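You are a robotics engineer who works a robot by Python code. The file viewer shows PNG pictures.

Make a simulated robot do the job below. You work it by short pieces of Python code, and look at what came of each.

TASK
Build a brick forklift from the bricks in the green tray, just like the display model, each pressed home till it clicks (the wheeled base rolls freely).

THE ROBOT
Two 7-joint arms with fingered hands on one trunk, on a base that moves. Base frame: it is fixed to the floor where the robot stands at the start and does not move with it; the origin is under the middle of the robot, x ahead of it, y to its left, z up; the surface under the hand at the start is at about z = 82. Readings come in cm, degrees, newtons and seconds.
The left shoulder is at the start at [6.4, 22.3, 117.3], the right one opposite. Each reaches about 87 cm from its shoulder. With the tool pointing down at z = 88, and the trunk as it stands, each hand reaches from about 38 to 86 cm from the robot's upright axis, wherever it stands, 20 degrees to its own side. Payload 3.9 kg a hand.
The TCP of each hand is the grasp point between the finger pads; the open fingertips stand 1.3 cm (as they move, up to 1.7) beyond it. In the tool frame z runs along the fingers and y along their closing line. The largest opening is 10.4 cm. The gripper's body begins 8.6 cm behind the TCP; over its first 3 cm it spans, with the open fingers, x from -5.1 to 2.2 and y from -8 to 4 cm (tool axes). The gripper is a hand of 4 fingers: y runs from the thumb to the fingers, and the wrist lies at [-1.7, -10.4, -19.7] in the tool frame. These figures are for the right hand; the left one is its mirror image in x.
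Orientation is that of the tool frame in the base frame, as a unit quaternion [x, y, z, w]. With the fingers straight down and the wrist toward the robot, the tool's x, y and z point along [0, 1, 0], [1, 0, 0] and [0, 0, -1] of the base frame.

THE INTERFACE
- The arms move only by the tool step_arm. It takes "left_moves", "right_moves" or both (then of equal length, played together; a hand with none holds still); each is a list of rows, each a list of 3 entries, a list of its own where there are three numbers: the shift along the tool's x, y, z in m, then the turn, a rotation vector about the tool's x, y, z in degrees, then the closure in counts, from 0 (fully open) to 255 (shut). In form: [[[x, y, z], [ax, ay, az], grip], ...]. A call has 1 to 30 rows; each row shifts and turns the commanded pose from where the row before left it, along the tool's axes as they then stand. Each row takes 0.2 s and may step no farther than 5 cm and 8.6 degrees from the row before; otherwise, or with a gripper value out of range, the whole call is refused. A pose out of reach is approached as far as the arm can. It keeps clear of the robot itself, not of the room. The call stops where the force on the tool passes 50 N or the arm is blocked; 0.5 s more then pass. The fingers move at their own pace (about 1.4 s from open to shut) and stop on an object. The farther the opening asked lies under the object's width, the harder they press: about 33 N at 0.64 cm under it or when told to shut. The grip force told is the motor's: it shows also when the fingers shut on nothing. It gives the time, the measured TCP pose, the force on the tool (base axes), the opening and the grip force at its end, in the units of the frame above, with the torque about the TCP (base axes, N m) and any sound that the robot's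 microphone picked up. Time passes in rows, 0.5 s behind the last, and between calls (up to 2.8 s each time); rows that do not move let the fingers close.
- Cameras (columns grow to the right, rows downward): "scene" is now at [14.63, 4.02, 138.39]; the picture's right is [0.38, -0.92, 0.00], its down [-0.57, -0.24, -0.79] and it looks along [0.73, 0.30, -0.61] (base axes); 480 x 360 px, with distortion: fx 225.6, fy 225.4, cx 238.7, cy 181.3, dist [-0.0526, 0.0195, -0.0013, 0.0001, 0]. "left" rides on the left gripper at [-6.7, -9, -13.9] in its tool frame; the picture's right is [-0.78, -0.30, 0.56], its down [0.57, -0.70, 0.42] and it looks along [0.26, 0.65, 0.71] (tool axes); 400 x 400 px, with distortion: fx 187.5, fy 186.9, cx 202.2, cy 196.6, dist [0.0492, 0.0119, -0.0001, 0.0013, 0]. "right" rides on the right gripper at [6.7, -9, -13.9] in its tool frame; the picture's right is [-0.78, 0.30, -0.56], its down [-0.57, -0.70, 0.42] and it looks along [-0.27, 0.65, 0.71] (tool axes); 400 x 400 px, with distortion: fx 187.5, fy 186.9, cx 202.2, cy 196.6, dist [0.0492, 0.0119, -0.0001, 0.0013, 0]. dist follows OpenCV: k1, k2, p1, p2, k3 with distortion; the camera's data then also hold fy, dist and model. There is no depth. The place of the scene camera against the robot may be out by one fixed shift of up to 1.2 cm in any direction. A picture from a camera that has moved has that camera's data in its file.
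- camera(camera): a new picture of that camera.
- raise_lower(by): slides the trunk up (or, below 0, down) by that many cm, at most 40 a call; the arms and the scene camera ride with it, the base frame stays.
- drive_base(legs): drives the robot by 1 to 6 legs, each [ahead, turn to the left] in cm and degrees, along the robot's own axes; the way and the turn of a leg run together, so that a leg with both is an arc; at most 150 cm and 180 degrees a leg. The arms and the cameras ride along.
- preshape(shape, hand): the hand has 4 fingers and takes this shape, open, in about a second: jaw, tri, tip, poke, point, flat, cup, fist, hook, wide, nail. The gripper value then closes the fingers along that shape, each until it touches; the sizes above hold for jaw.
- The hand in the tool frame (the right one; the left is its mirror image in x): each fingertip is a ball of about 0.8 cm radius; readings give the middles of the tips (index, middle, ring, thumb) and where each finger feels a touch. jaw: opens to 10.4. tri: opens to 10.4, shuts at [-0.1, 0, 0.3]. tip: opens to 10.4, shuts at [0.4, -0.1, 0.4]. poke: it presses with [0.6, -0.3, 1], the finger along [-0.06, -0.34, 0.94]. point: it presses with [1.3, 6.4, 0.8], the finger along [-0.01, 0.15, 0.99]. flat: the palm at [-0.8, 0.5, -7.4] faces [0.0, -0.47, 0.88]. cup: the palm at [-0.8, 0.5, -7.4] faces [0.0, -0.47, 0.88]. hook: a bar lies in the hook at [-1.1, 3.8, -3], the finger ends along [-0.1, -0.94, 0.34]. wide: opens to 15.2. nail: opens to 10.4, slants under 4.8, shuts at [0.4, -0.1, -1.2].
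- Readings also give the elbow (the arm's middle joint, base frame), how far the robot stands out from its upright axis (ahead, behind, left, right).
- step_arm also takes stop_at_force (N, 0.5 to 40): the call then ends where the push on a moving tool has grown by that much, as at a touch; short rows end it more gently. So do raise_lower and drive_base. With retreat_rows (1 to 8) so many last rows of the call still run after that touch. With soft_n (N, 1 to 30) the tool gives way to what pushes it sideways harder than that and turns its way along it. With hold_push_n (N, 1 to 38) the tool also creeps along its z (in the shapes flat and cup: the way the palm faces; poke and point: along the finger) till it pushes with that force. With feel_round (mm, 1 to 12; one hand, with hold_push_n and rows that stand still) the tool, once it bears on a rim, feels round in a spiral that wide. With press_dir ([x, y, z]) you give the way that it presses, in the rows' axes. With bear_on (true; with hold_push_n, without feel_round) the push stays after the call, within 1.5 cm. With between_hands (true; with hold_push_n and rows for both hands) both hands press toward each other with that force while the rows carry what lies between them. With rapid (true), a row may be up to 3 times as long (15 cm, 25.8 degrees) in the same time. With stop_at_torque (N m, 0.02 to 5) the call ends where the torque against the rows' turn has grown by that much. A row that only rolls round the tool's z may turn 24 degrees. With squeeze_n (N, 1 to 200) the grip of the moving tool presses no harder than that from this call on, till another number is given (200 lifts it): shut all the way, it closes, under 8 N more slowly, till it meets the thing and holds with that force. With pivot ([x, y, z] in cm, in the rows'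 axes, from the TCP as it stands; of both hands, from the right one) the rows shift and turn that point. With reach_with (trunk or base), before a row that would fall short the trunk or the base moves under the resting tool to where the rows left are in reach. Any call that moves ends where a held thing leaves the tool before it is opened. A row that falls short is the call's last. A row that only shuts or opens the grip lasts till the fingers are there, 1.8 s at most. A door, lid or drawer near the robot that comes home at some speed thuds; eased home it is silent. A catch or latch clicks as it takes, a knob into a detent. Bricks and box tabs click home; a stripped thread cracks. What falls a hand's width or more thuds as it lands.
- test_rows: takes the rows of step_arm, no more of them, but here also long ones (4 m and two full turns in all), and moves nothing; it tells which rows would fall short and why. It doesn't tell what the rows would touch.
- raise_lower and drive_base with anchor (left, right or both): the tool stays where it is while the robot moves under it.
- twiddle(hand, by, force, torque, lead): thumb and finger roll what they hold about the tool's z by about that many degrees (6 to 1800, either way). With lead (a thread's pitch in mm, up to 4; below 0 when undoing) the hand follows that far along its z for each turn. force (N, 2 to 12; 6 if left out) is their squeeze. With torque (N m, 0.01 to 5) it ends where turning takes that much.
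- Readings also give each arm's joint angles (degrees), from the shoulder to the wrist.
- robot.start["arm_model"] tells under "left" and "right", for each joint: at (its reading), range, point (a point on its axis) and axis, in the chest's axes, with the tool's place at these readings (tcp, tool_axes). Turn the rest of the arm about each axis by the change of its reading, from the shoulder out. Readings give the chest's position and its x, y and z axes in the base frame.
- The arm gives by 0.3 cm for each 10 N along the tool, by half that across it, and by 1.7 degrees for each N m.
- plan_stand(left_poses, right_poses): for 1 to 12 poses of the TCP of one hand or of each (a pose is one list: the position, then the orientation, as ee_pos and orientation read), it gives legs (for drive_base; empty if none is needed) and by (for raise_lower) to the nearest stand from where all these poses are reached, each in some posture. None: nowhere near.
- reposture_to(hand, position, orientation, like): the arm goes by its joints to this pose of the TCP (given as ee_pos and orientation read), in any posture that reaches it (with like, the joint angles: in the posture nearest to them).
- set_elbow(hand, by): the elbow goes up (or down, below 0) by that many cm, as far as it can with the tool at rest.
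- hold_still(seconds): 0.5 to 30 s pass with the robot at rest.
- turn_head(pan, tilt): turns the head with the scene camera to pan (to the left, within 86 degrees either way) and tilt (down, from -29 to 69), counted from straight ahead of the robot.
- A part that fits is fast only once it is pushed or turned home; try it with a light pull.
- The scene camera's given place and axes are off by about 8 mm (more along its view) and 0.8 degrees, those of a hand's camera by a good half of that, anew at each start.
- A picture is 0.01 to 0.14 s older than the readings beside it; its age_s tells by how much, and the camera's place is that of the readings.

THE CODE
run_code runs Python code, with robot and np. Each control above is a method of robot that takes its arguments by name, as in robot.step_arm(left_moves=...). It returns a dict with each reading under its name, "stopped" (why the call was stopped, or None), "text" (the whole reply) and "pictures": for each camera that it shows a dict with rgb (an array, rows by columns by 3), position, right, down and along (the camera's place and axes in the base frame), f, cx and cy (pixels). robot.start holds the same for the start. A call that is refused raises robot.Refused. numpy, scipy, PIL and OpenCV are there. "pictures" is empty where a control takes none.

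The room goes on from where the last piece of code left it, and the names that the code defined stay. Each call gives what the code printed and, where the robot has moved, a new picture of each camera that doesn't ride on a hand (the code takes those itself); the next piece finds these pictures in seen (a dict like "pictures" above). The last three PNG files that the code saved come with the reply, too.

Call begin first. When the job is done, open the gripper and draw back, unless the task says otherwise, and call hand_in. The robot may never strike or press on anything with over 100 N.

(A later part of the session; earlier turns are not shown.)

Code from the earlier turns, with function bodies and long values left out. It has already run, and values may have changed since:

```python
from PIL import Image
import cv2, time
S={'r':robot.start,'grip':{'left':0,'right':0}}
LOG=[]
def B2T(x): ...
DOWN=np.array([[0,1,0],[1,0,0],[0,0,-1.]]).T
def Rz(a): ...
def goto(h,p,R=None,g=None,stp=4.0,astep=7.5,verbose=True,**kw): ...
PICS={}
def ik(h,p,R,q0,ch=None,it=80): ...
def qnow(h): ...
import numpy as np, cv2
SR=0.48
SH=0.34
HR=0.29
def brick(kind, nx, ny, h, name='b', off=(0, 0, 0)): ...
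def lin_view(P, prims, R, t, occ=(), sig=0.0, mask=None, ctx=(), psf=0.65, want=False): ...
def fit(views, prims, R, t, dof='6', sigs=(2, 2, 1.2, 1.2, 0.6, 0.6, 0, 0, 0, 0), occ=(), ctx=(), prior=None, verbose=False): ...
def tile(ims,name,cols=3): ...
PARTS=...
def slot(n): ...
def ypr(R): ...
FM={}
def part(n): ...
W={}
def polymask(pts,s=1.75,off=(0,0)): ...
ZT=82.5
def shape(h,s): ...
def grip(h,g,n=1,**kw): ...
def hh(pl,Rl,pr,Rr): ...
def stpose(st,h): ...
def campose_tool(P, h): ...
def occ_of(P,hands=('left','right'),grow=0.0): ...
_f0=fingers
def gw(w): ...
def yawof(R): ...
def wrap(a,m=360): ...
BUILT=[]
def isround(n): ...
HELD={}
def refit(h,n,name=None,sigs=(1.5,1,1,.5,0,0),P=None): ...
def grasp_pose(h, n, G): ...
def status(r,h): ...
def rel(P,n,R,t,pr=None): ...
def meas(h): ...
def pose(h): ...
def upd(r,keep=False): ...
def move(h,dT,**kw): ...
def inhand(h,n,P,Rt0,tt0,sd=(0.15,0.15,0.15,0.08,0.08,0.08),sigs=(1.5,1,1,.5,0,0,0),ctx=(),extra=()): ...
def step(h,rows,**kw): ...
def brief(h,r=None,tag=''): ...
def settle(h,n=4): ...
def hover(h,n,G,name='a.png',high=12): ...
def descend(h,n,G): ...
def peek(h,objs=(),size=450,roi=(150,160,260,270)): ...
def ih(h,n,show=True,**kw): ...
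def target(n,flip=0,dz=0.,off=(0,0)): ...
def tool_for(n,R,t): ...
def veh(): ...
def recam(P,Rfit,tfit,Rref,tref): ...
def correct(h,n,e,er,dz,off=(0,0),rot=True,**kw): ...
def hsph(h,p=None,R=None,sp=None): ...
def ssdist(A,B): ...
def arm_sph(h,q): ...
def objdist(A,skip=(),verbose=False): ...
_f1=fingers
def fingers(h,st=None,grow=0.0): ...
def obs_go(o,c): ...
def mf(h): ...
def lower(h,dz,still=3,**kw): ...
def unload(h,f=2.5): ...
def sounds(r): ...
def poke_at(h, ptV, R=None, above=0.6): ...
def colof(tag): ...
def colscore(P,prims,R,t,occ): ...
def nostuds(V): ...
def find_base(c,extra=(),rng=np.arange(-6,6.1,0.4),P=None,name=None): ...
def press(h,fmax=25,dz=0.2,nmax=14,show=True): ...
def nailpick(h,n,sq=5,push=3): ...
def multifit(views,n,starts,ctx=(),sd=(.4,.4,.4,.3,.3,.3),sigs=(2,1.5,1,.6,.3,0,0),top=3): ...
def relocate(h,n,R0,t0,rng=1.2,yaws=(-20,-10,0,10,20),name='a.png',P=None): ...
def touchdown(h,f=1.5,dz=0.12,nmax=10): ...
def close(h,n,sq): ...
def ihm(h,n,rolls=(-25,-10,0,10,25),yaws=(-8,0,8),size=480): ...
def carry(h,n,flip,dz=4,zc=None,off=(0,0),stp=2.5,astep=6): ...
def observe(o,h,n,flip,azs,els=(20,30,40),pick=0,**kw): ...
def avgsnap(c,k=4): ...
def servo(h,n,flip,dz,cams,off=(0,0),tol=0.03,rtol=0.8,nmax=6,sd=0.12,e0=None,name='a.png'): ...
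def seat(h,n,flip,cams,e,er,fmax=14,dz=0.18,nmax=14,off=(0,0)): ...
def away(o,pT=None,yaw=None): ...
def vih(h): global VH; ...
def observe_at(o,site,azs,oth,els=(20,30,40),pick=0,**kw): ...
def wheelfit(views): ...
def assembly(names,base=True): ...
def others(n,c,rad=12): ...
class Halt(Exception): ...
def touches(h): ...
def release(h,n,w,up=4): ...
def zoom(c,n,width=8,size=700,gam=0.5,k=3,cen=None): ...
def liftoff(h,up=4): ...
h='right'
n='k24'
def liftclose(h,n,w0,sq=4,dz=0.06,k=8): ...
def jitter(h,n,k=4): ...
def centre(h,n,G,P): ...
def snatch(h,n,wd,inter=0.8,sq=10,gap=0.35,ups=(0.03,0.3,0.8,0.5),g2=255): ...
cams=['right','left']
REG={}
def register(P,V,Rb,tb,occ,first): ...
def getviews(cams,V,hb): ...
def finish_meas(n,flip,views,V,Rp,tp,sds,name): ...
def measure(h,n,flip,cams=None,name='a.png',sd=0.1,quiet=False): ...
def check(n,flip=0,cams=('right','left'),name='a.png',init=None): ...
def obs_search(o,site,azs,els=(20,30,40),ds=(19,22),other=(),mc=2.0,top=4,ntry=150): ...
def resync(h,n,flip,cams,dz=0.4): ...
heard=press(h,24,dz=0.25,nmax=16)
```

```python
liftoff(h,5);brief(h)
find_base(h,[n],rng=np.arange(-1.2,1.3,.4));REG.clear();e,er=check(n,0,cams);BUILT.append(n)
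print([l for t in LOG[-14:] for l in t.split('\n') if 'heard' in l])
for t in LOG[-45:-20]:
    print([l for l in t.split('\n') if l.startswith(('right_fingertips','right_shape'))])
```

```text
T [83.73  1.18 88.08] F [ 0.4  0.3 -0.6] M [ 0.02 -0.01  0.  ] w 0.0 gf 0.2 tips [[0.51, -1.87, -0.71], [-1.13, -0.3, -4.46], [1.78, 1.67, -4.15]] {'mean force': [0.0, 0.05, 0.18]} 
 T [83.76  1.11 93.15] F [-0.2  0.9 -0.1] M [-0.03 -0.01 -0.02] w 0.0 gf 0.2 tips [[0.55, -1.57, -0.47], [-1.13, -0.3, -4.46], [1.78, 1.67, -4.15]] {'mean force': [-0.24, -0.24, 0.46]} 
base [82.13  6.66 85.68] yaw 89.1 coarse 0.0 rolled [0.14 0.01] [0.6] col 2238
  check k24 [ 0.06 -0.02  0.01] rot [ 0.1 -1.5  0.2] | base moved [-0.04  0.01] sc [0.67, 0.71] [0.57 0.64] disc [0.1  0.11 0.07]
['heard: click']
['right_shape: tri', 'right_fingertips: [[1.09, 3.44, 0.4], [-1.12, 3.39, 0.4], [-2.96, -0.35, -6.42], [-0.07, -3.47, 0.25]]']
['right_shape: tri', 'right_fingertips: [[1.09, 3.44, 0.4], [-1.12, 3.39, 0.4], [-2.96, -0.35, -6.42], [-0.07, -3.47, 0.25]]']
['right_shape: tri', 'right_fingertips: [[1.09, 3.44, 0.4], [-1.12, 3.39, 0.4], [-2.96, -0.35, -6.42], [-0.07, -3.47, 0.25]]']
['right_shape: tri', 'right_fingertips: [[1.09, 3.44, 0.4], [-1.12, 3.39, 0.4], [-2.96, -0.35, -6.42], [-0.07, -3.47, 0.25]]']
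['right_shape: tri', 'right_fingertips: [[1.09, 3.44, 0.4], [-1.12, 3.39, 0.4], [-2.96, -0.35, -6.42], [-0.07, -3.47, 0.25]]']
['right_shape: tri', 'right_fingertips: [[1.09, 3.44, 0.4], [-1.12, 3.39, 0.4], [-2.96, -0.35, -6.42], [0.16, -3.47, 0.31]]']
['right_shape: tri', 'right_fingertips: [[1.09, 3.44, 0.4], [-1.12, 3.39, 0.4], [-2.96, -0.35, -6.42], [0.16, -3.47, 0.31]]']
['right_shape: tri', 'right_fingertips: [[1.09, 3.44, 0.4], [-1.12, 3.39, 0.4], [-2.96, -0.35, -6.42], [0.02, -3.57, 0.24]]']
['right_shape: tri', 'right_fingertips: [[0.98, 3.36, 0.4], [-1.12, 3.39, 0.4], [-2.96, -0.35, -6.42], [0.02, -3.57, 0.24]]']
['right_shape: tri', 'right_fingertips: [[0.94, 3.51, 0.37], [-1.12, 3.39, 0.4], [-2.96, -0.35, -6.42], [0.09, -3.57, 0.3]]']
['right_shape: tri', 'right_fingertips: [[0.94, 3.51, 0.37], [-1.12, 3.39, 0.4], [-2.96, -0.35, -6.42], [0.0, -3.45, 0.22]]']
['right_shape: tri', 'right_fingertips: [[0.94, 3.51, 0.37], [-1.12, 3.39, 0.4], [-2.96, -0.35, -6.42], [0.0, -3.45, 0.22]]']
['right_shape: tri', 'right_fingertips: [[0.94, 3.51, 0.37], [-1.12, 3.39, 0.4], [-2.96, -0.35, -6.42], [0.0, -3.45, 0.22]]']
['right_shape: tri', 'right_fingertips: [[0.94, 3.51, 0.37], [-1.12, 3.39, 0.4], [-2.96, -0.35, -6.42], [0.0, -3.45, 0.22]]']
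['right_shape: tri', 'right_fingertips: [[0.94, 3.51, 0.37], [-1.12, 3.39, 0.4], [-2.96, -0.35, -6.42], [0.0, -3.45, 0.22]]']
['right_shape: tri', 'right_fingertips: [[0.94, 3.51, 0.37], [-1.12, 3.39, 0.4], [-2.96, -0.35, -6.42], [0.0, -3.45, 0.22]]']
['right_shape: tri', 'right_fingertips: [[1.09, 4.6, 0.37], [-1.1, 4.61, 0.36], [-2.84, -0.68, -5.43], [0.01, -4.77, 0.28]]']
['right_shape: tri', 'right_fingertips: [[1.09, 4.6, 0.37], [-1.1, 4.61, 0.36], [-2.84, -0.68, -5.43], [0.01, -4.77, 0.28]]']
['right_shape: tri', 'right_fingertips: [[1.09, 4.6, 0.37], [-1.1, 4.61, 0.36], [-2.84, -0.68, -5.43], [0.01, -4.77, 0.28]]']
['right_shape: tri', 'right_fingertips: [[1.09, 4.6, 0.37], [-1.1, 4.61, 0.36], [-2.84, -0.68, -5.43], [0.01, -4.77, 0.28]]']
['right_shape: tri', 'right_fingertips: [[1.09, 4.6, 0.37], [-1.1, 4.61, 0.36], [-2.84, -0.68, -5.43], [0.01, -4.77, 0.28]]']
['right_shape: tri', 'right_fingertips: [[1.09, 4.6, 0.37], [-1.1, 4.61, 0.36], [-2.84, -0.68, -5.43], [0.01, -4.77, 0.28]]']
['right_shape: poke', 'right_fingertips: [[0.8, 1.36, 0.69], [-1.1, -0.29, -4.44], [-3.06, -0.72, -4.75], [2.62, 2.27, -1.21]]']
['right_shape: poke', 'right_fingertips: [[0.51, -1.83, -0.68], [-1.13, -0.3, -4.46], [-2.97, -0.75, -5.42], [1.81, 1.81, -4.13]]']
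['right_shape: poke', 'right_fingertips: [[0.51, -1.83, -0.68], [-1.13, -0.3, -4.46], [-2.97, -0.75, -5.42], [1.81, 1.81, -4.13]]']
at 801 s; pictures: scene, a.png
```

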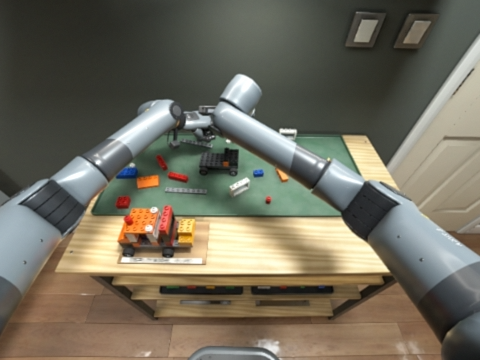

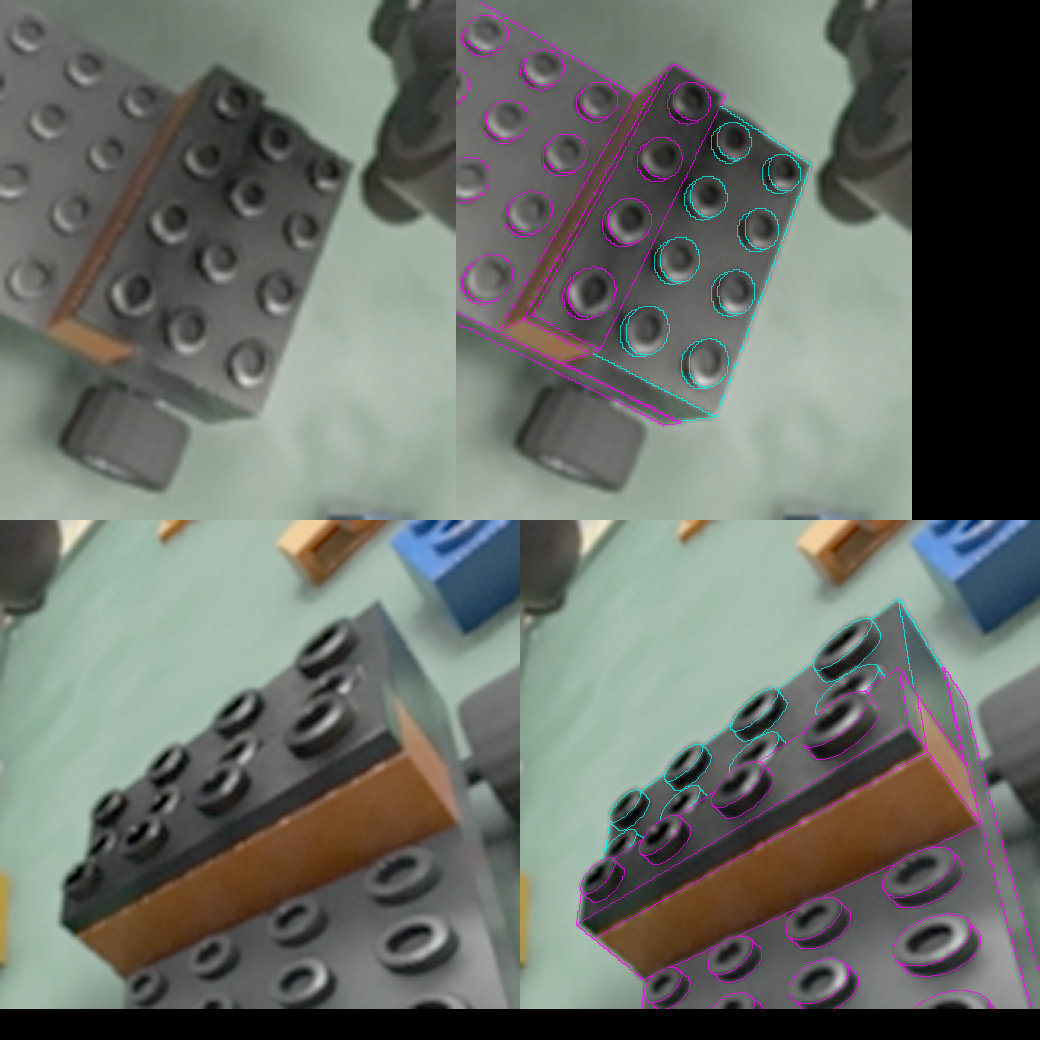

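```python
keys=['m2_top','m2_near','m3_fn','m2_rn','m3_front','m2_rear']
def dmscore():
    pr=assembly(PARTS);out=[]
    for k in keys:
        R,t,inf=fit([PICS[k]],pr,*FM[k],sigs=(0,));o=lin_view(PICS[k],pr,R,t);out.append(o[2])
    return np.array(out)
t0=time.time()
for nm,vals in (('SH',(0.3,0.35,0.40,0.45)),('SR',(0.45,0.48,0.51)),('HR',(0.26,0.3,0.34))):
    sc=[]
    for v in vals:
        globals()[nm]=v;s=dmscore();sc.append(s.mean());print(nm,v,s.round(3).tolist(),round(float(s.mean()),4))
    globals()[nm]=vals[int(np.argmax(sc))]
print(SH,SR,HR,time.time()-t0)
```

```text
SH 0.3 [0.7829999923706055, 0.6169999837875366, 0.628000020980835, 0.6600000262260437, 0.7129999995231628, 0.6909999847412109] 0.6821
SH 0.35 [0.7860000133514404, 0.6309999823570251, 0.6549999713897705, 0.6740000247955322, 0.7360000014305115, 0.7039999961853027] 0.6977
SH 0.4 [0.7870000004768372, 0.6389999985694885, 0.6759999990463257, 0.6809999942779541, 0.753000020980835, 0.7099999785423279] 0.7077
SH 0.45 [0.7870000004768372, 0.6269999742507935, 0.6539999842643738, 0.6629999876022339, 0.7419999837875366, 0.699999988079071] 0.6955
SR 0.45 [0.7879999876022339, 0.6380000114440918, 0.6690000295639038, 0.6759999990463257, 0.7490000128746033, 0.7080000042915344] 0.7046
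SR 0.48 [0.7870000004768372, 0.6389999985694885, 0.6759999990463257, 0.6809999942779541, 0.753000020980835, 0.7099999785423279] 0.7077
SR 0.51 [0.7699999809265137, 0.6359999775886536, 0.6729999780654907, 0.6790000200271606, 0.75, 0.7080000042915344] 0.7027
HR 0.26 [0.781000018119812, 0.6389999985694885, 0.6759999990463257, 0.6809999942779541, 0.7519999742507935, 0.7099999785423279] 0.7066
HR 0.3 [0.7860000133514404, 0.6389999985694885, 0.675000011920929, 0.6809999942779541, 0.753000020980835, 0.7089999914169312] 0.7071
HR 0.34 [0.7699999809265137, 0.6380000114440918, 0.6690000295639038, 0.6790000200271606, 0.7459999918937683, 0.7080000042915344] 0.7016
0.4 0.48 0.3 52.48812913894653
at 801 s; pictures: none, as the robot has not moved
```

```python
SH=0.4;SR=0.475;HR=0.28
def hover(h,n,G,name='a.png',high=10):
    p,R=grasp_pose(h,n,G);p0,R0=pose(h)
    q,e_,m=ik(h,p,R,qnow(h));o='left' if h=='right' else 'right'
    z=max(p[2]+high,p0[2])
    d=min(ssdist(np.r_[hsph(h,pp,R),arm_sph(h,q)],np.r_[hsph(o),arm_sph(o,qnow(o))]) for pp in (p,np.r_[p[:2],z]))
    print('hover',B2T(p),'yaw %.0f'%yawof(R@DOWN.T),q.round(),round(e_,2),round(m),'other arm %.1f'%d,'forearm',objdist(arm_sph(h,q)))
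    if e_>0.3 or d<1: raise Halt('reach')
    if p0[2]<z-1: goto(h,[p0[0],p0[1],z],verbose=False,stp=3)
    goto(h,[p[0],p[1],z],R,g=gw(G['w']),verbose=False);settle(h,3);goto(h,p+[0,0,G.get('hov',4)],R,stop_at_force=5,verbose=False);settle(h)
    P=refit(h,n,name,sigs=(2.5,2,1.5,1,.5,0,0))
    p,R=grasp_pose(h,n,G);sp=hsph(h,p,R);X=B2T(sp[:,:3]);low=sp[:,2]-sp[:,3]<83.8
    print('  clearance at grasp',objdist(sp[sp[:,2]>0]+[0,0,0,0],skip=(n,)),'excl. floor',objdist2(sp,n),'x range low',(X[low,0]-sp[low,3]).min().round(1),(X[low,0]+sp[low,3]).max().round(1),'y',(X[low,1]-sp[low,3]).min().round(1),(X[low,1]+sp[low,3]).max().round(1))
    return P
def objdist2(A,n):
    global ZT
    z=ZT;ZT=0;r=objdist(A,skip=(n,));ZT=z;return round(float(r[0]),2),r[1]
away('right',[76,-16,101]);shape('right','fist');away('left',[76,22,100])
h='left';n='slope';shape(h,'tip')
G=dict(dyaw=-82,pt=(0.45,0,1.2),tp=(-0.52,-0.1,0.36),w=7.6,hov=3.5)
hover(h,n,G,'a.png');
```

```text
hover [74.48 28.89 84.06] yaw -67 [ 36.  56. -31.  83.  93. -68. -52.] 0.0 47 other arm 34.6 forearm (np.float64(8.325707885388844), 'model')
refit slope [73.33 28.65 82.5 ] yaw 12.6 moved [-0.2  -0.02  0.  ] -1.9 [0.81]
  clearance at grasp (np.float64(0.2431603220387527), 'r14a') excl. floor (0.24, 'r14a') x range low 71.6 75.7 y 23.4 34.4
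at 822 s; pictures: scene, a.png
```

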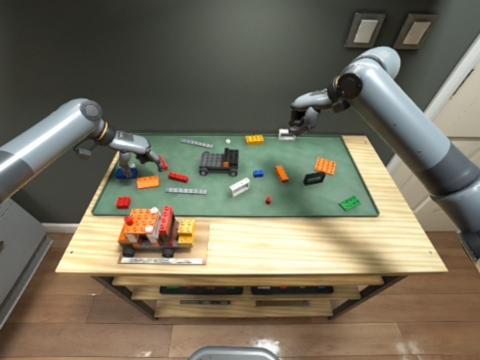

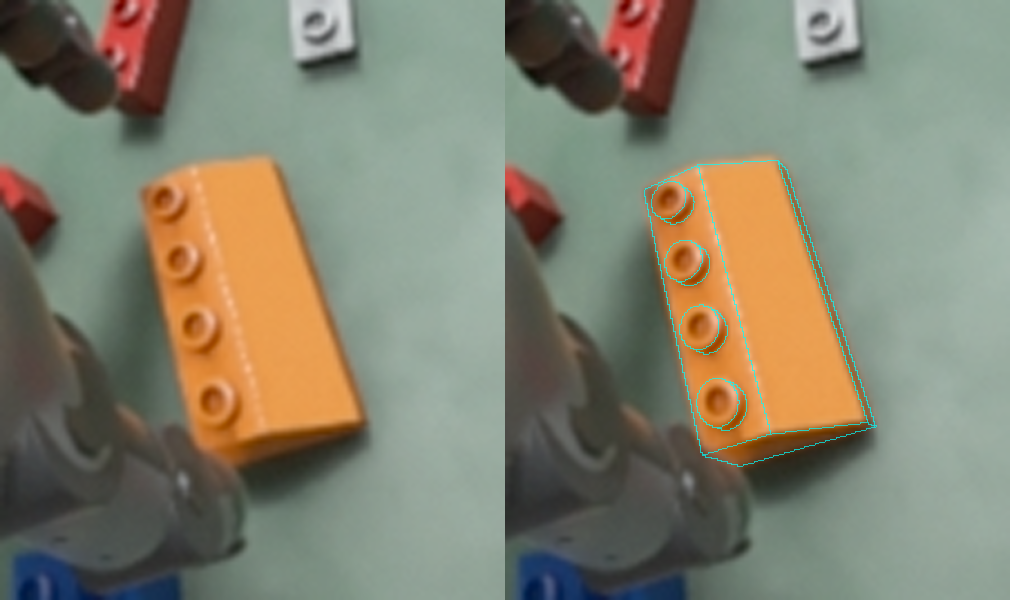

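```python
def pick(h,n,G,wd,inter=0.8,sq=8,sq2=5,**kw):
    Pa=descend(h,n,G)
    if abs(mf(h)[2])>1: raise Halt('contact')
    centre(h,n,G,Pa);snatch(h,n,wd,inter,sq,**kw)
    grip(h,255,squeeze_n=sq2);settle(h,3);brief(h,tag='  held')
    Image.fromarray(ihm(h,n,rolls=(0,),yaws=(-3,3))).save('a.png')
grip(h,gw(7.2));settle(h)
pick(h,n,G,6.45)
```

```text
T [74.36 28.98 83.94] F [ 0.  -0.5  0.4] M [-0.01 -0.02  0.01] w 7.36 gf 0.1 tips [[-0.98, 4.34, 0.42], [1.07, -0.33, -4.58], [-0.02, -4.48, 0.31]] {'mean force': [-0.31, -0.04, -0.13]} 
in tool [-0.54 -0.09  0.4 ] want (-0.52, -0.1, 0.36) dyaw -0.1 [0.72]
  pre T [74.36 28.98 83.95] F [-1.4  0.3  0.5] M [-0.01  0.01 -0.02] w 7.05 gf 0.0 tips [[-1.02, 4.05, 0.46], [1.14, -0.26, -4.57], [0.0, -4.25, 0.34]] {'mean force': [-0.15, 0.28, -0.17]} 
  snatch T [74.23 28.87 85.86] F [-1.  -0.3  2.3] M [-0.11  0.02 -0.05] w 3.39 gf 0.6 tips [[-0.98, 2.22, 0.51], [1.08, -0.38, -4.66], [0.05, -2.96, 0.3]] {} 
  EXTRA {'stopped in row 3 (left hand)': 'the held thing left the tool; the commanded pose is now the measured one'}
   T [74.23 28.91 85.81] F [-1.2  0.8  0.4] M [ 0.02 -0.01 -0.03] w 1.21 gf 0.1 tips [[-0.67, 1.03, 0.4], [1.08, -0.38, -4.66], [0.01, -1.75, 0.28]] {'mean force': [-0.24, -0.16, 2.32]} stopped in row 3 (left hand): the held thing left the tool; the commanded pose is now the measured one
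  held T [74.33 28.86 85.65] F [ 0.4 -0.   0.5] M [-0.01  0.   -0.05] w 0.0 gf 5.0 tips [[-0.6, -0.18, 0.23], [1.07, -0.23, -4.97], [0.22, -0.65, 0.21]] {'mean force': [-0.29, -0.31, 1.07]} 
  ih 0.58 [-0.66 -0.09  1.75] [-3.4 -3.9  3.7] z 83.95
  ih 0.54 [-0.74 -0.06  1.71] [-9.1  0.1 -2.4] z 83.99
at 835 s; pictures: scene, a.png
```

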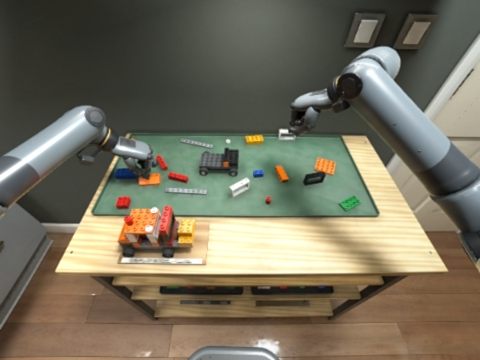

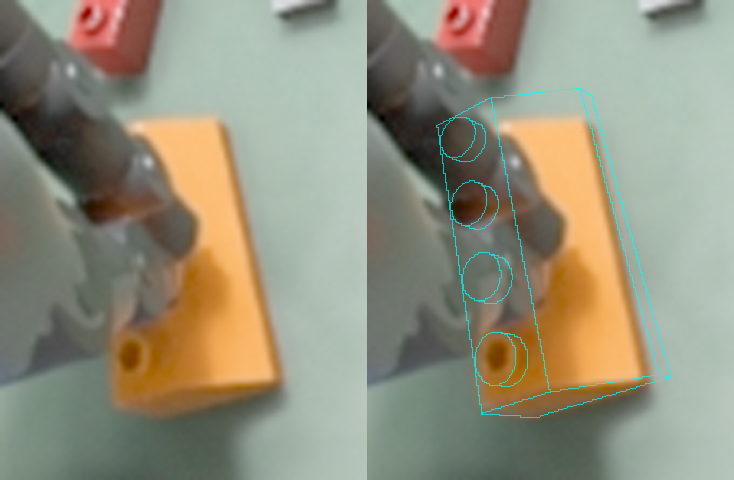

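```python
HELD.pop(n);move(h,[0,0,3.5],stp=1,verbose=False)
for sq in (5,8,10,20):
    grip(h,gw(7),squeeze_n=sq);settle(h,3);w0=S['r'][h+'_gripper_width'];c0=S['r']['clock']
    r=step(h,[[[0,0,0.0002],[0,0,0],255]],squeeze_n=sq);print(sq,w0,r[h+'_gripper_width'],round(r['clock']-c0,2),r[h+'_fingertips'][0],r[h+'_fingertips'][3])
    grip(h,gw(7),squeeze_n=sq);settle(h,3);c0=S['r']['clock']
    r=step(h,[[[0,0,-0.0002],[0,0,0],gw(5.6)]],squeeze_n=sq);print('   ',r[h+'_gripper_width'],round(r['clock']-c0,2),r[h+'_fingertips'][0],r[h+'_fingertips'][3])
grip(h,gw(7.2));settle(h);refit(h,n,'a.png',sigs=(2.5,2,1.5,1,.5,0,0));
```

```text
5 7.15 0.0 3.1 [-0.69, 0.35, 0.37] [-0.04, -0.73, 0.35]
    5.57 1.2 [-1.0, 3.42, 0.43] [-0.02, -3.57, 0.34]
8 6.97 0.0 3.3 [-0.72, 0.26, 0.35] [-0.02, -0.7, 0.35]
    5.22 1.3 [-0.97, 3.24, 0.37] [0.05, -3.39, 0.25]
10 7.33 0.0 3.1 [-0.65, 0.16, 0.32] [-0.01, -1.0, 0.44]
    5.43 1.3 [-1.01, 3.34, 0.41] [-0.03, -3.65, 0.24]
20 6.77 0.02 3.1 [-0.69, 0.38, 0.4] [0.0, -0.85, 0.25]
    4.83 1.1 [-0.84, 3.0, 0.48] [0.02, -3.27, 0.19]
refit slope [73.6  28.46 82.5 ] yaw 9.0 moved [ 0.3  -0.14  0.  ] -3.7 [0.6]
at 870 s; pictures: scene, a.png
```

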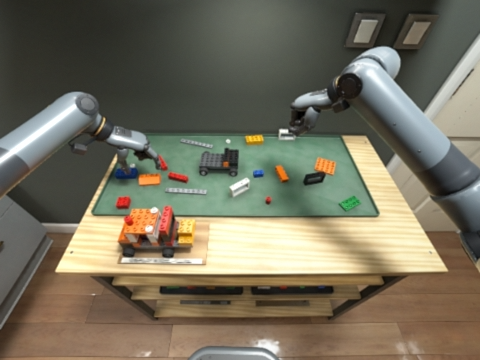

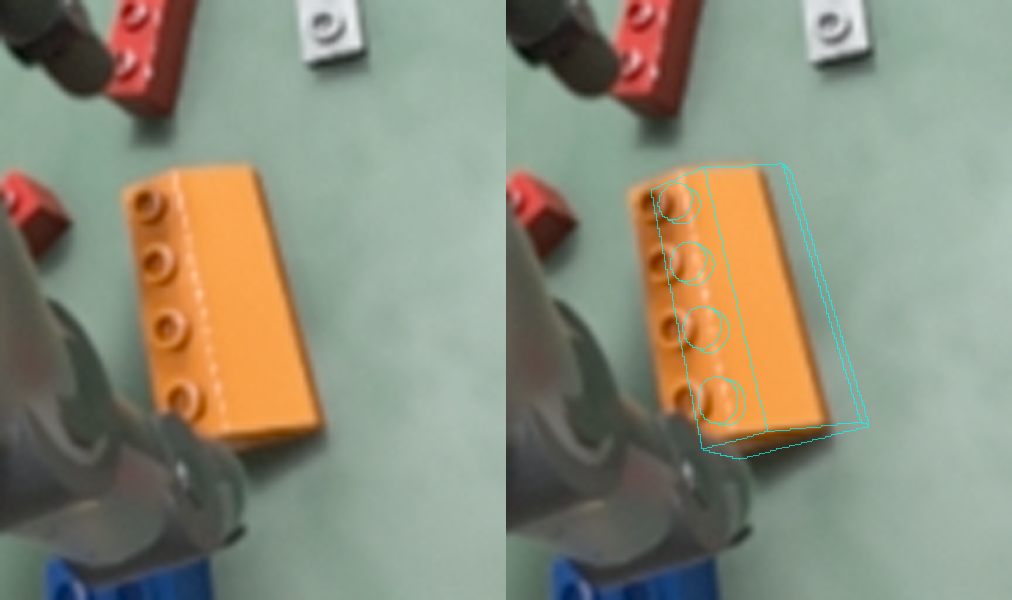

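```python
import re
def getl(t,k):
    m=re.search('^'+k+': (.*)$',t,re.M);return m and m.group(1)
cl=[float(getl(t,'clock') or 0) for t in LOG]
for hh_,a,b in (('right',718,723.5),('left',829,836)):
    for t,c in zip(LOG,cl):
        if a<c<b: print(c,getl(t,hh_+'_ee_pos'),getl(t,hh_+'_gripper_width'),getl(t,hh_+'_grasp_force'))
    print()
relocate(h,n,*W[n],rng=1.2,yaws=(0,4));
```

```text
718.4 [69.82, 3.75, 84.03] 7.84 0.1
719.3 [69.82, 3.75, 84.03] 6.77 0.1
720.0 [69.82, 3.75, 84.03] 6.78 0.1
722.5 [69.78, 3.66, 85.79] 5.15 10.1
723.3 [69.79, 3.66, 85.78] 5.14 9.7

829.1 [59.32, 53.39, 83.95] 7.05 0.0
831.2 [59.23, 53.24, 85.86] 3.39 0.6
832.3 [59.22, 53.28, 85.81] 1.21 0.1
833.1 [59.23, 53.24, 85.84] 0.0 5.8
834.4 [59.33, 53.27, 85.65] 0.0 5.0

refit slope [74.34 28.43 82.5 ] yaw 7.8 moved [-0.15 -0.12  0.  ] -1.2 [0.77]
at 870 s; pictures: a.png
```

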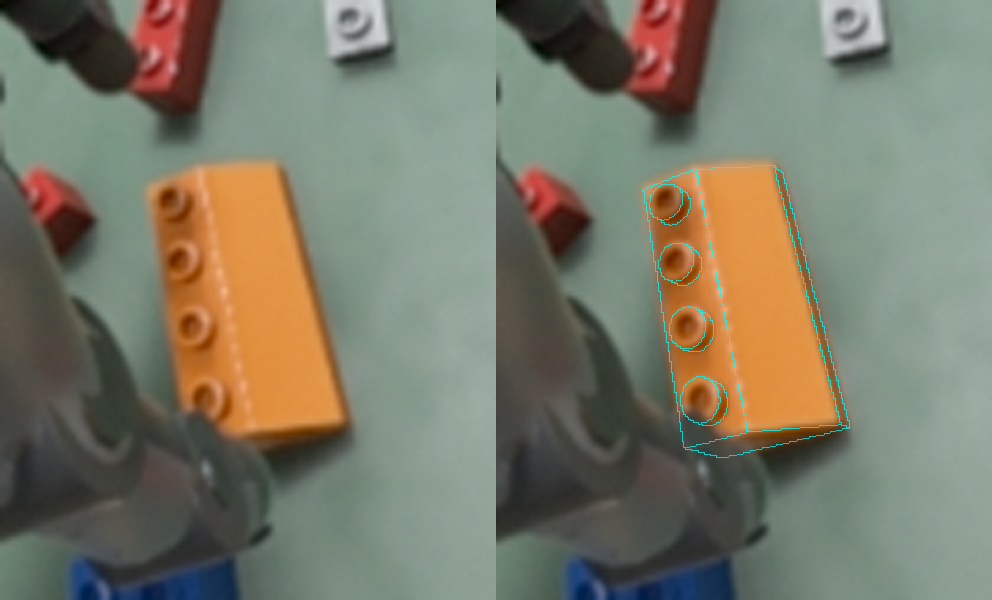

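```python
import inspect
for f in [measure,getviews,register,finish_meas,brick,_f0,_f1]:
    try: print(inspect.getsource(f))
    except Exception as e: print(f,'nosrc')
P=refit('left','slope','a.png')
print(S['r']['text'])
```

```text
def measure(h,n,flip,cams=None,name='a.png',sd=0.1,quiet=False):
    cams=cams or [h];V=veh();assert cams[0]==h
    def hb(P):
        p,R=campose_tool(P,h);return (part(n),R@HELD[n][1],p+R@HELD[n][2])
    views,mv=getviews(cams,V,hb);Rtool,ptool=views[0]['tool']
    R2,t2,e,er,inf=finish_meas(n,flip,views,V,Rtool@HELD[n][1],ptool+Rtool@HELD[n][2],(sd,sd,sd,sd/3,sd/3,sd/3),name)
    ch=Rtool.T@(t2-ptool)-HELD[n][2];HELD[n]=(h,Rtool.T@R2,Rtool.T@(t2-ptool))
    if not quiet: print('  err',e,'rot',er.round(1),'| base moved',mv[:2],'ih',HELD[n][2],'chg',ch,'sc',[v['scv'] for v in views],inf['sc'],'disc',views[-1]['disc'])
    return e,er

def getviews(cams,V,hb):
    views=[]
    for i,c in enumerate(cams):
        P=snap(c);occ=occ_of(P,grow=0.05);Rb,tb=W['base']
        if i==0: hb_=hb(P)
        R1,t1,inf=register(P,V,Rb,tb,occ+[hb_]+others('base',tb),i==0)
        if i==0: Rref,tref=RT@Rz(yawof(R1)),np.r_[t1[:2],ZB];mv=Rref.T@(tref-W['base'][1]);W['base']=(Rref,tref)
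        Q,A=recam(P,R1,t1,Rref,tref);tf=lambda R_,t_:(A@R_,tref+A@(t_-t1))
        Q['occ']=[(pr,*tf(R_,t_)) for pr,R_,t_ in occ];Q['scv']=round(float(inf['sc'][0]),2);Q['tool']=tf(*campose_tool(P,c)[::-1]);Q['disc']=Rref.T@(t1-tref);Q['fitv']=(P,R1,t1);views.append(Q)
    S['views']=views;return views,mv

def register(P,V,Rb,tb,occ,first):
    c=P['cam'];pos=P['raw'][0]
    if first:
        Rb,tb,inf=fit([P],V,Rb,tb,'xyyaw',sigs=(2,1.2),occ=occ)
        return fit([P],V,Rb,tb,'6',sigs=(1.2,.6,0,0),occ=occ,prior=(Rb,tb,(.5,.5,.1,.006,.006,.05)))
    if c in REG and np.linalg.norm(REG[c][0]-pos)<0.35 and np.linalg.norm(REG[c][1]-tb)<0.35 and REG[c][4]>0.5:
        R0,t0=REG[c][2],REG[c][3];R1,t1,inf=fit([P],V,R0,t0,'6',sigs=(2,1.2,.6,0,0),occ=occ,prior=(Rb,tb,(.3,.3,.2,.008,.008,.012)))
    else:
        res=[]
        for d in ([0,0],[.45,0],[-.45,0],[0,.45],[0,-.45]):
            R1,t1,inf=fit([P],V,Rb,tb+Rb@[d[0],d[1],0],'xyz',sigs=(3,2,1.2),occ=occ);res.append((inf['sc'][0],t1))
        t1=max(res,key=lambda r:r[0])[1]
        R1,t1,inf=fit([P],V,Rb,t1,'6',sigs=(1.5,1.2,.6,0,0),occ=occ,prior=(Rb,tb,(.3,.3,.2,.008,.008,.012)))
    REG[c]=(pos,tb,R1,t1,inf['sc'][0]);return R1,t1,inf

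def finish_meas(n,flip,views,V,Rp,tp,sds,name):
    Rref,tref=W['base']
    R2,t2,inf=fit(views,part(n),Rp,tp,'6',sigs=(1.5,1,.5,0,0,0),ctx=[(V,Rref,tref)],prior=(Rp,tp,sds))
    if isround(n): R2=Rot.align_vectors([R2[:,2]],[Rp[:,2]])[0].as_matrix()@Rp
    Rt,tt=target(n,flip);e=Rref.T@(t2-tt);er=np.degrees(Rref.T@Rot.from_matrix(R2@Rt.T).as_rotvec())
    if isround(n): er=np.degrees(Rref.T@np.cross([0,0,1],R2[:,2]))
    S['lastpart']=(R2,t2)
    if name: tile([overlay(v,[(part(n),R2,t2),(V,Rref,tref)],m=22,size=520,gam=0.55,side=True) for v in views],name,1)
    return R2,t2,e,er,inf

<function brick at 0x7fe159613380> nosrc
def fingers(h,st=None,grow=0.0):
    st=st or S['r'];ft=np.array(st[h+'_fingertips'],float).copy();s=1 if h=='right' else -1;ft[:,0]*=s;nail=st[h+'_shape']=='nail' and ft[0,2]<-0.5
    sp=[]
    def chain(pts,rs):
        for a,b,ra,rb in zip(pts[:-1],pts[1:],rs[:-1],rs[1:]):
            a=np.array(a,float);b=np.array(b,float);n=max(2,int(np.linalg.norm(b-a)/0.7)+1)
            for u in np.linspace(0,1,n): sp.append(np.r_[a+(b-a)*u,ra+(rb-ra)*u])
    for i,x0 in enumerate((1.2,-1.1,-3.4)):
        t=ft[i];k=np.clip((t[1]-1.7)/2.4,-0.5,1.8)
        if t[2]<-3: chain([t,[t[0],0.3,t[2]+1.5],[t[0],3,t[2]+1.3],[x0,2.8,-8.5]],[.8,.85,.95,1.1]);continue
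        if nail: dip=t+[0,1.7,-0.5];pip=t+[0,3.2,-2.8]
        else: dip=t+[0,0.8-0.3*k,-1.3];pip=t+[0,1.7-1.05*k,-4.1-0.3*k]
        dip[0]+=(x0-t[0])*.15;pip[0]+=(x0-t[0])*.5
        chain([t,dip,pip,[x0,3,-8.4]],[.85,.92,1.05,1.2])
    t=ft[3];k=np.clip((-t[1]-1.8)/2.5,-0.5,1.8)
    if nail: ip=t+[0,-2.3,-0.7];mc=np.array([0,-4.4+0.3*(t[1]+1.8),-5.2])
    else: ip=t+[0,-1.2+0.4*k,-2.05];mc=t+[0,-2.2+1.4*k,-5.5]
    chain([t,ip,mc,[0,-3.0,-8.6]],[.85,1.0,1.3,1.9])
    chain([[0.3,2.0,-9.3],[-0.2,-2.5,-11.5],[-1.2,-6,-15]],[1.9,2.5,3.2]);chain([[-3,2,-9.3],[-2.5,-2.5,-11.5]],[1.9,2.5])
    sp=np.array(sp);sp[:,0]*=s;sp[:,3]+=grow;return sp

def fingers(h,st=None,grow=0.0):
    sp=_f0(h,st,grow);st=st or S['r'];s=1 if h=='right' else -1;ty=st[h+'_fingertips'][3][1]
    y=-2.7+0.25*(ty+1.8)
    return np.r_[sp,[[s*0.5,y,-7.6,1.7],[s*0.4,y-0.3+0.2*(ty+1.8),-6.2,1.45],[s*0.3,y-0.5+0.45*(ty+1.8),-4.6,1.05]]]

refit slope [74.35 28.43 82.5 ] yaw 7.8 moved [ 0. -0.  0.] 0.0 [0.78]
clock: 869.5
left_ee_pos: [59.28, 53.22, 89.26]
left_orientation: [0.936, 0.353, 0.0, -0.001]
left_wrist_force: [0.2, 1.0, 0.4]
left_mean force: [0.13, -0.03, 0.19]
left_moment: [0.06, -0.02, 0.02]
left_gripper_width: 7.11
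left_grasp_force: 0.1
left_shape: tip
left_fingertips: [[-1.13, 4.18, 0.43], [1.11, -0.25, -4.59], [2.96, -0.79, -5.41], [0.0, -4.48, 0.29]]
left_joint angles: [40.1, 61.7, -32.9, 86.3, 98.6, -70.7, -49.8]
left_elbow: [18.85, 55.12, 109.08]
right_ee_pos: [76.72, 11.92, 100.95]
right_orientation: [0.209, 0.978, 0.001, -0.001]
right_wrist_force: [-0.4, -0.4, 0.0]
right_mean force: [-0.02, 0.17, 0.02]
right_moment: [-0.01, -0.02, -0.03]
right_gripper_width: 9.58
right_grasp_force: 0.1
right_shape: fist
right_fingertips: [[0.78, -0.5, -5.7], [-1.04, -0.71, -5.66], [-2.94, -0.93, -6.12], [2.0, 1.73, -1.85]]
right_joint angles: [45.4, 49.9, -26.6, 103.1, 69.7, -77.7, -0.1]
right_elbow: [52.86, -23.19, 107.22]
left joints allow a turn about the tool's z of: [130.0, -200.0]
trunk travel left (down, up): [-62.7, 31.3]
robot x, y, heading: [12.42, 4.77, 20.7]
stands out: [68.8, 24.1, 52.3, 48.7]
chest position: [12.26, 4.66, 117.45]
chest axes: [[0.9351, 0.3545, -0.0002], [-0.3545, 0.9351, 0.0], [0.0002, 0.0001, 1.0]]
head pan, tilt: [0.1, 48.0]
at 870 s; pictures: a.png
```

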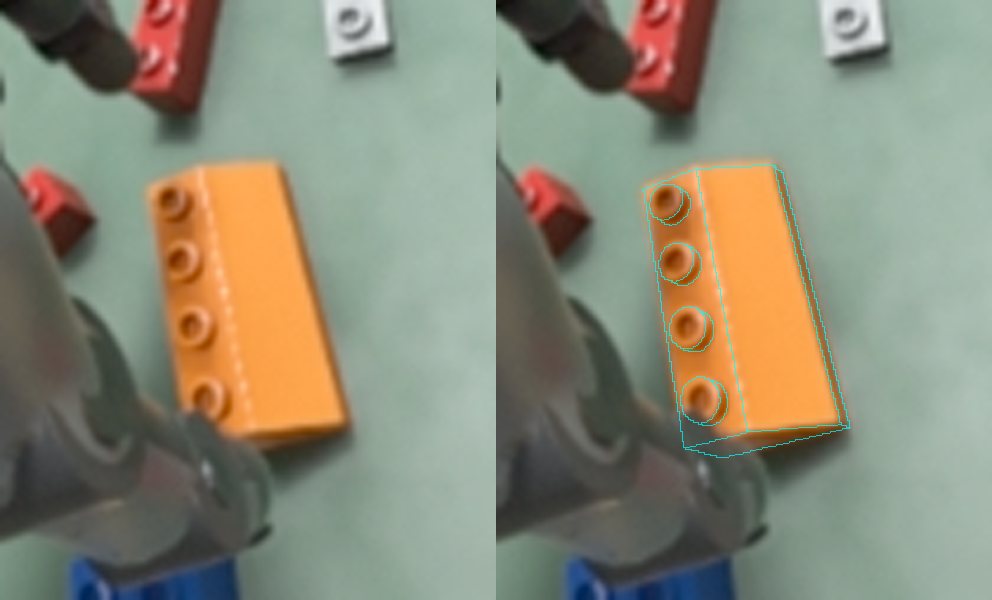

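```python
import time; print(len(LOG))
def showlog(a,b,h):
    for i,t in list(enumerate(LOG))[a:b]:
        d=dict(l.split(': ',1) for l in t.split('\n') if ': ' in l)
        print(i,d.get('clock'),d.get(h+'_ee_pos'),'F',d.get(h+'_wrist_force'),'w',d.get(h+'_gripper_width'),'gf',d.get(h+'_grasp_force'),d.get(h+'_fingertips'),d.get(h+'_touch',''),d.get('heard',''))
showlog(-22,None,'left')
```

```text
673
651 842.8 [59.28, 53.22, 89.26] F [-0.1, -0.7, 0.2] w 6.89 gf 0.0 [[-1.11, 4.23, 0.46], [1.12, -0.31, -4.54], [2.95, -0.69, -5.4], [0.15, -4.51, 0.3]]  
652 844.0 [59.28, 53.22, 89.26] F [0.0, -0.2, -1.0] w 5.57 gf 0.0 [[-1.0, 3.42, 0.43], [1.14, -0.34, -4.52], [2.95, -0.69, -5.4], [-0.02, -3.57, 0.34]]  
653 844.8 [59.28, 53.22, 89.26] F [1.1, 0.1, -0.5] w 6.97 gf 0.1 [[-1.07, 4.22, 0.41], [1.14, -0.34, -4.52], [2.95, -0.69, -5.4], [0.08, -4.43, 0.26]]  
654 845.5 [59.28, 53.22, 89.26] F [0.3, -0.2, 0.3] w 6.97 gf 0.0 [[-1.07, 4.22, 0.41], [1.14, -0.34, -4.52], [2.95, -0.69, -5.4], [0.08, -4.43, 0.26]]  
655 848.8 [59.28, 53.22, 89.26] F [-0.4, 0.6, 0.2] w 0.0 gf 7.5 [[-0.72, 0.26, 0.35], [1.12, -0.27, -4.69], [2.94, -0.67, -5.53], [-0.02, -0.7, 0.35]]  
656 850.0 [59.28, 53.22, 89.26] F [-0.3, -0.1, 0.3] w 7.02 gf 0.1 [[-1.06, 4.33, 0.37], [1.14, -0.32, -4.62], [3.0, -0.65, -5.38], [-0.03, -4.45, 0.3]]  
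657 850.7 [59.28, 53.22, 89.26] F [0.0, 0.1, -0.2] w 7.02 gf 0.2 [[-1.06, 4.33, 0.37], [1.14, -0.32, -4.62], [3.0, -0.65, -5.38], [-0.03, -4.45, 0.3]]  
658 852.0 [59.28, 53.22, 89.26] F [-0.1, -0.9, -0.4] w 5.22 gf 0.2 [[-0.97, 3.24, 0.37], [1.18, -0.48, -4.76], [3.04, -0.8, -5.46], [0.05, -3.39, 0.25]]  
659 852.8 [59.28, 53.22, 89.26] F [0.6, -0.1, 0.6] w 7.3 gf 0.0 [[-1.17, 4.2, 0.49], [1.13, -0.44, -4.62], [3.0, -0.75, -5.36], [-0.02, -4.4, 0.31]]  
660 853.5 [59.28, 53.22, 89.26] F [-0.2, 0.4, -0.6] w 7.33 gf 0.0 [[-1.17, 4.2, 0.49], [1.13, -0.44, -4.62], [3.0, -0.75, -5.36], [-0.02, -4.4, 0.31]]  
661 856.6 [59.28, 53.22, 89.26] F [-0.9, -0.7, 0.5] w 0.0 gf 3.9 [[-0.65, 0.16, 0.32], [1.13, -0.44, -4.62], [3.0, -0.75, -5.36], [-0.01, -1.0, 0.44]]  
662 858.0 [59.28, 53.22, 89.26] F [-0.8, -0.1, 1.1] w 7.05 gf 0.0 [[-1.12, 4.0, 0.5], [1.17, -0.29, -4.55], [3.0, -0.75, -5.36], [0.05, -4.42, 0.27]]  
663 858.7 [59.28, 53.22, 89.26] F [0.0, 0.0, -0.1] w 7.1 gf 0.0 [[-1.12, 4.0, 0.5], [1.17, -0.29, -4.55], [3.0, -0.75, -5.36], [0.05, -4.42, 0.27]]  
664 860.0 [59.28, 53.22, 89.26] F [-0.2, 0.5, -1.1] w 5.43 gf 0.1 [[-1.01, 3.34, 0.41], [1.17, -0.29, -4.55], [3.0, -0.75, -5.36], [-0.03, -3.65, 0.24]]  
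665 860.8 [59.28, 53.22, 89.26] F [-0.5, 1.3, 0.0] w 6.77 gf 0.1 [[-1.16, 4.07, 0.42], [1.17, -0.29, -4.55], [3.0, -0.75, -5.36], [0.07, -4.31, 0.27]]  
666 861.5 [59.28, 53.22, 89.26] F [-0.1, 0.0, -0.7] w 6.77 gf 0.1 [[-1.16, 4.07, 0.42], [1.17, -0.29, -4.55], [3.0, -0.75, -5.36], [0.07, -4.31, 0.27]]  
667 864.6 [59.28, 53.22, 89.26] F [0.3, 0.1, 0.7] w 0.02 gf 15.0 [[-0.69, 0.38, 0.4], [1.17, -0.29, -4.55], [3.0, -0.75, -5.36], [0.0, -0.85, 0.25]]  
668 865.9 [59.28, 53.22, 89.26] F [0.4, -0.7, 0.3] w 7.09 gf 0.1 [[-1.11, 4.21, 0.41], [1.17, -0.29, -4.55], [3.0, -0.75, -5.36], [0.03, -4.44, 0.25]]  
669 866.6 [59.28, 53.22, 89.26] F [0.2, 0.4, -0.4] w 7.1 gf 0.1 [[-1.11, 4.21, 0.41], [1.17, -0.29, -4.55], [3.0, -0.75, -5.36], [0.03, -4.44, 0.25]]  
670 867.7 [59.28, 53.22, 89.26] F [0.2, -0.5, 0.2] w 4.83 gf 0.0 [[-0.84, 3.0, 0.48], [1.06, -0.33, -4.65], [3.03, -0.73, -5.59], [0.02, -3.27, 0.19]]  
671 868.6 [59.28, 53.22, 89.26] F [0.7, 0.5, -0.7] w 7.1 gf 0.1 [[-1.13, 4.18, 0.43], [1.11, -0.25, -4.59], [2.96, -0.79, -5.41], [0.0, -4.48, 0.29]]  
672 869.5 [59.28, 53.22, 89.26] F [0.2, 1.0, 0.4] w 7.11 gf 0.1 [[-1.13, 4.18, 0.43], [1.11, -0.25, -4.59], [2.96, -0.79, -5.41], [0.0, -4.48, 0.29]]
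at 870 s; pictures: none, as the robot has not moved
```

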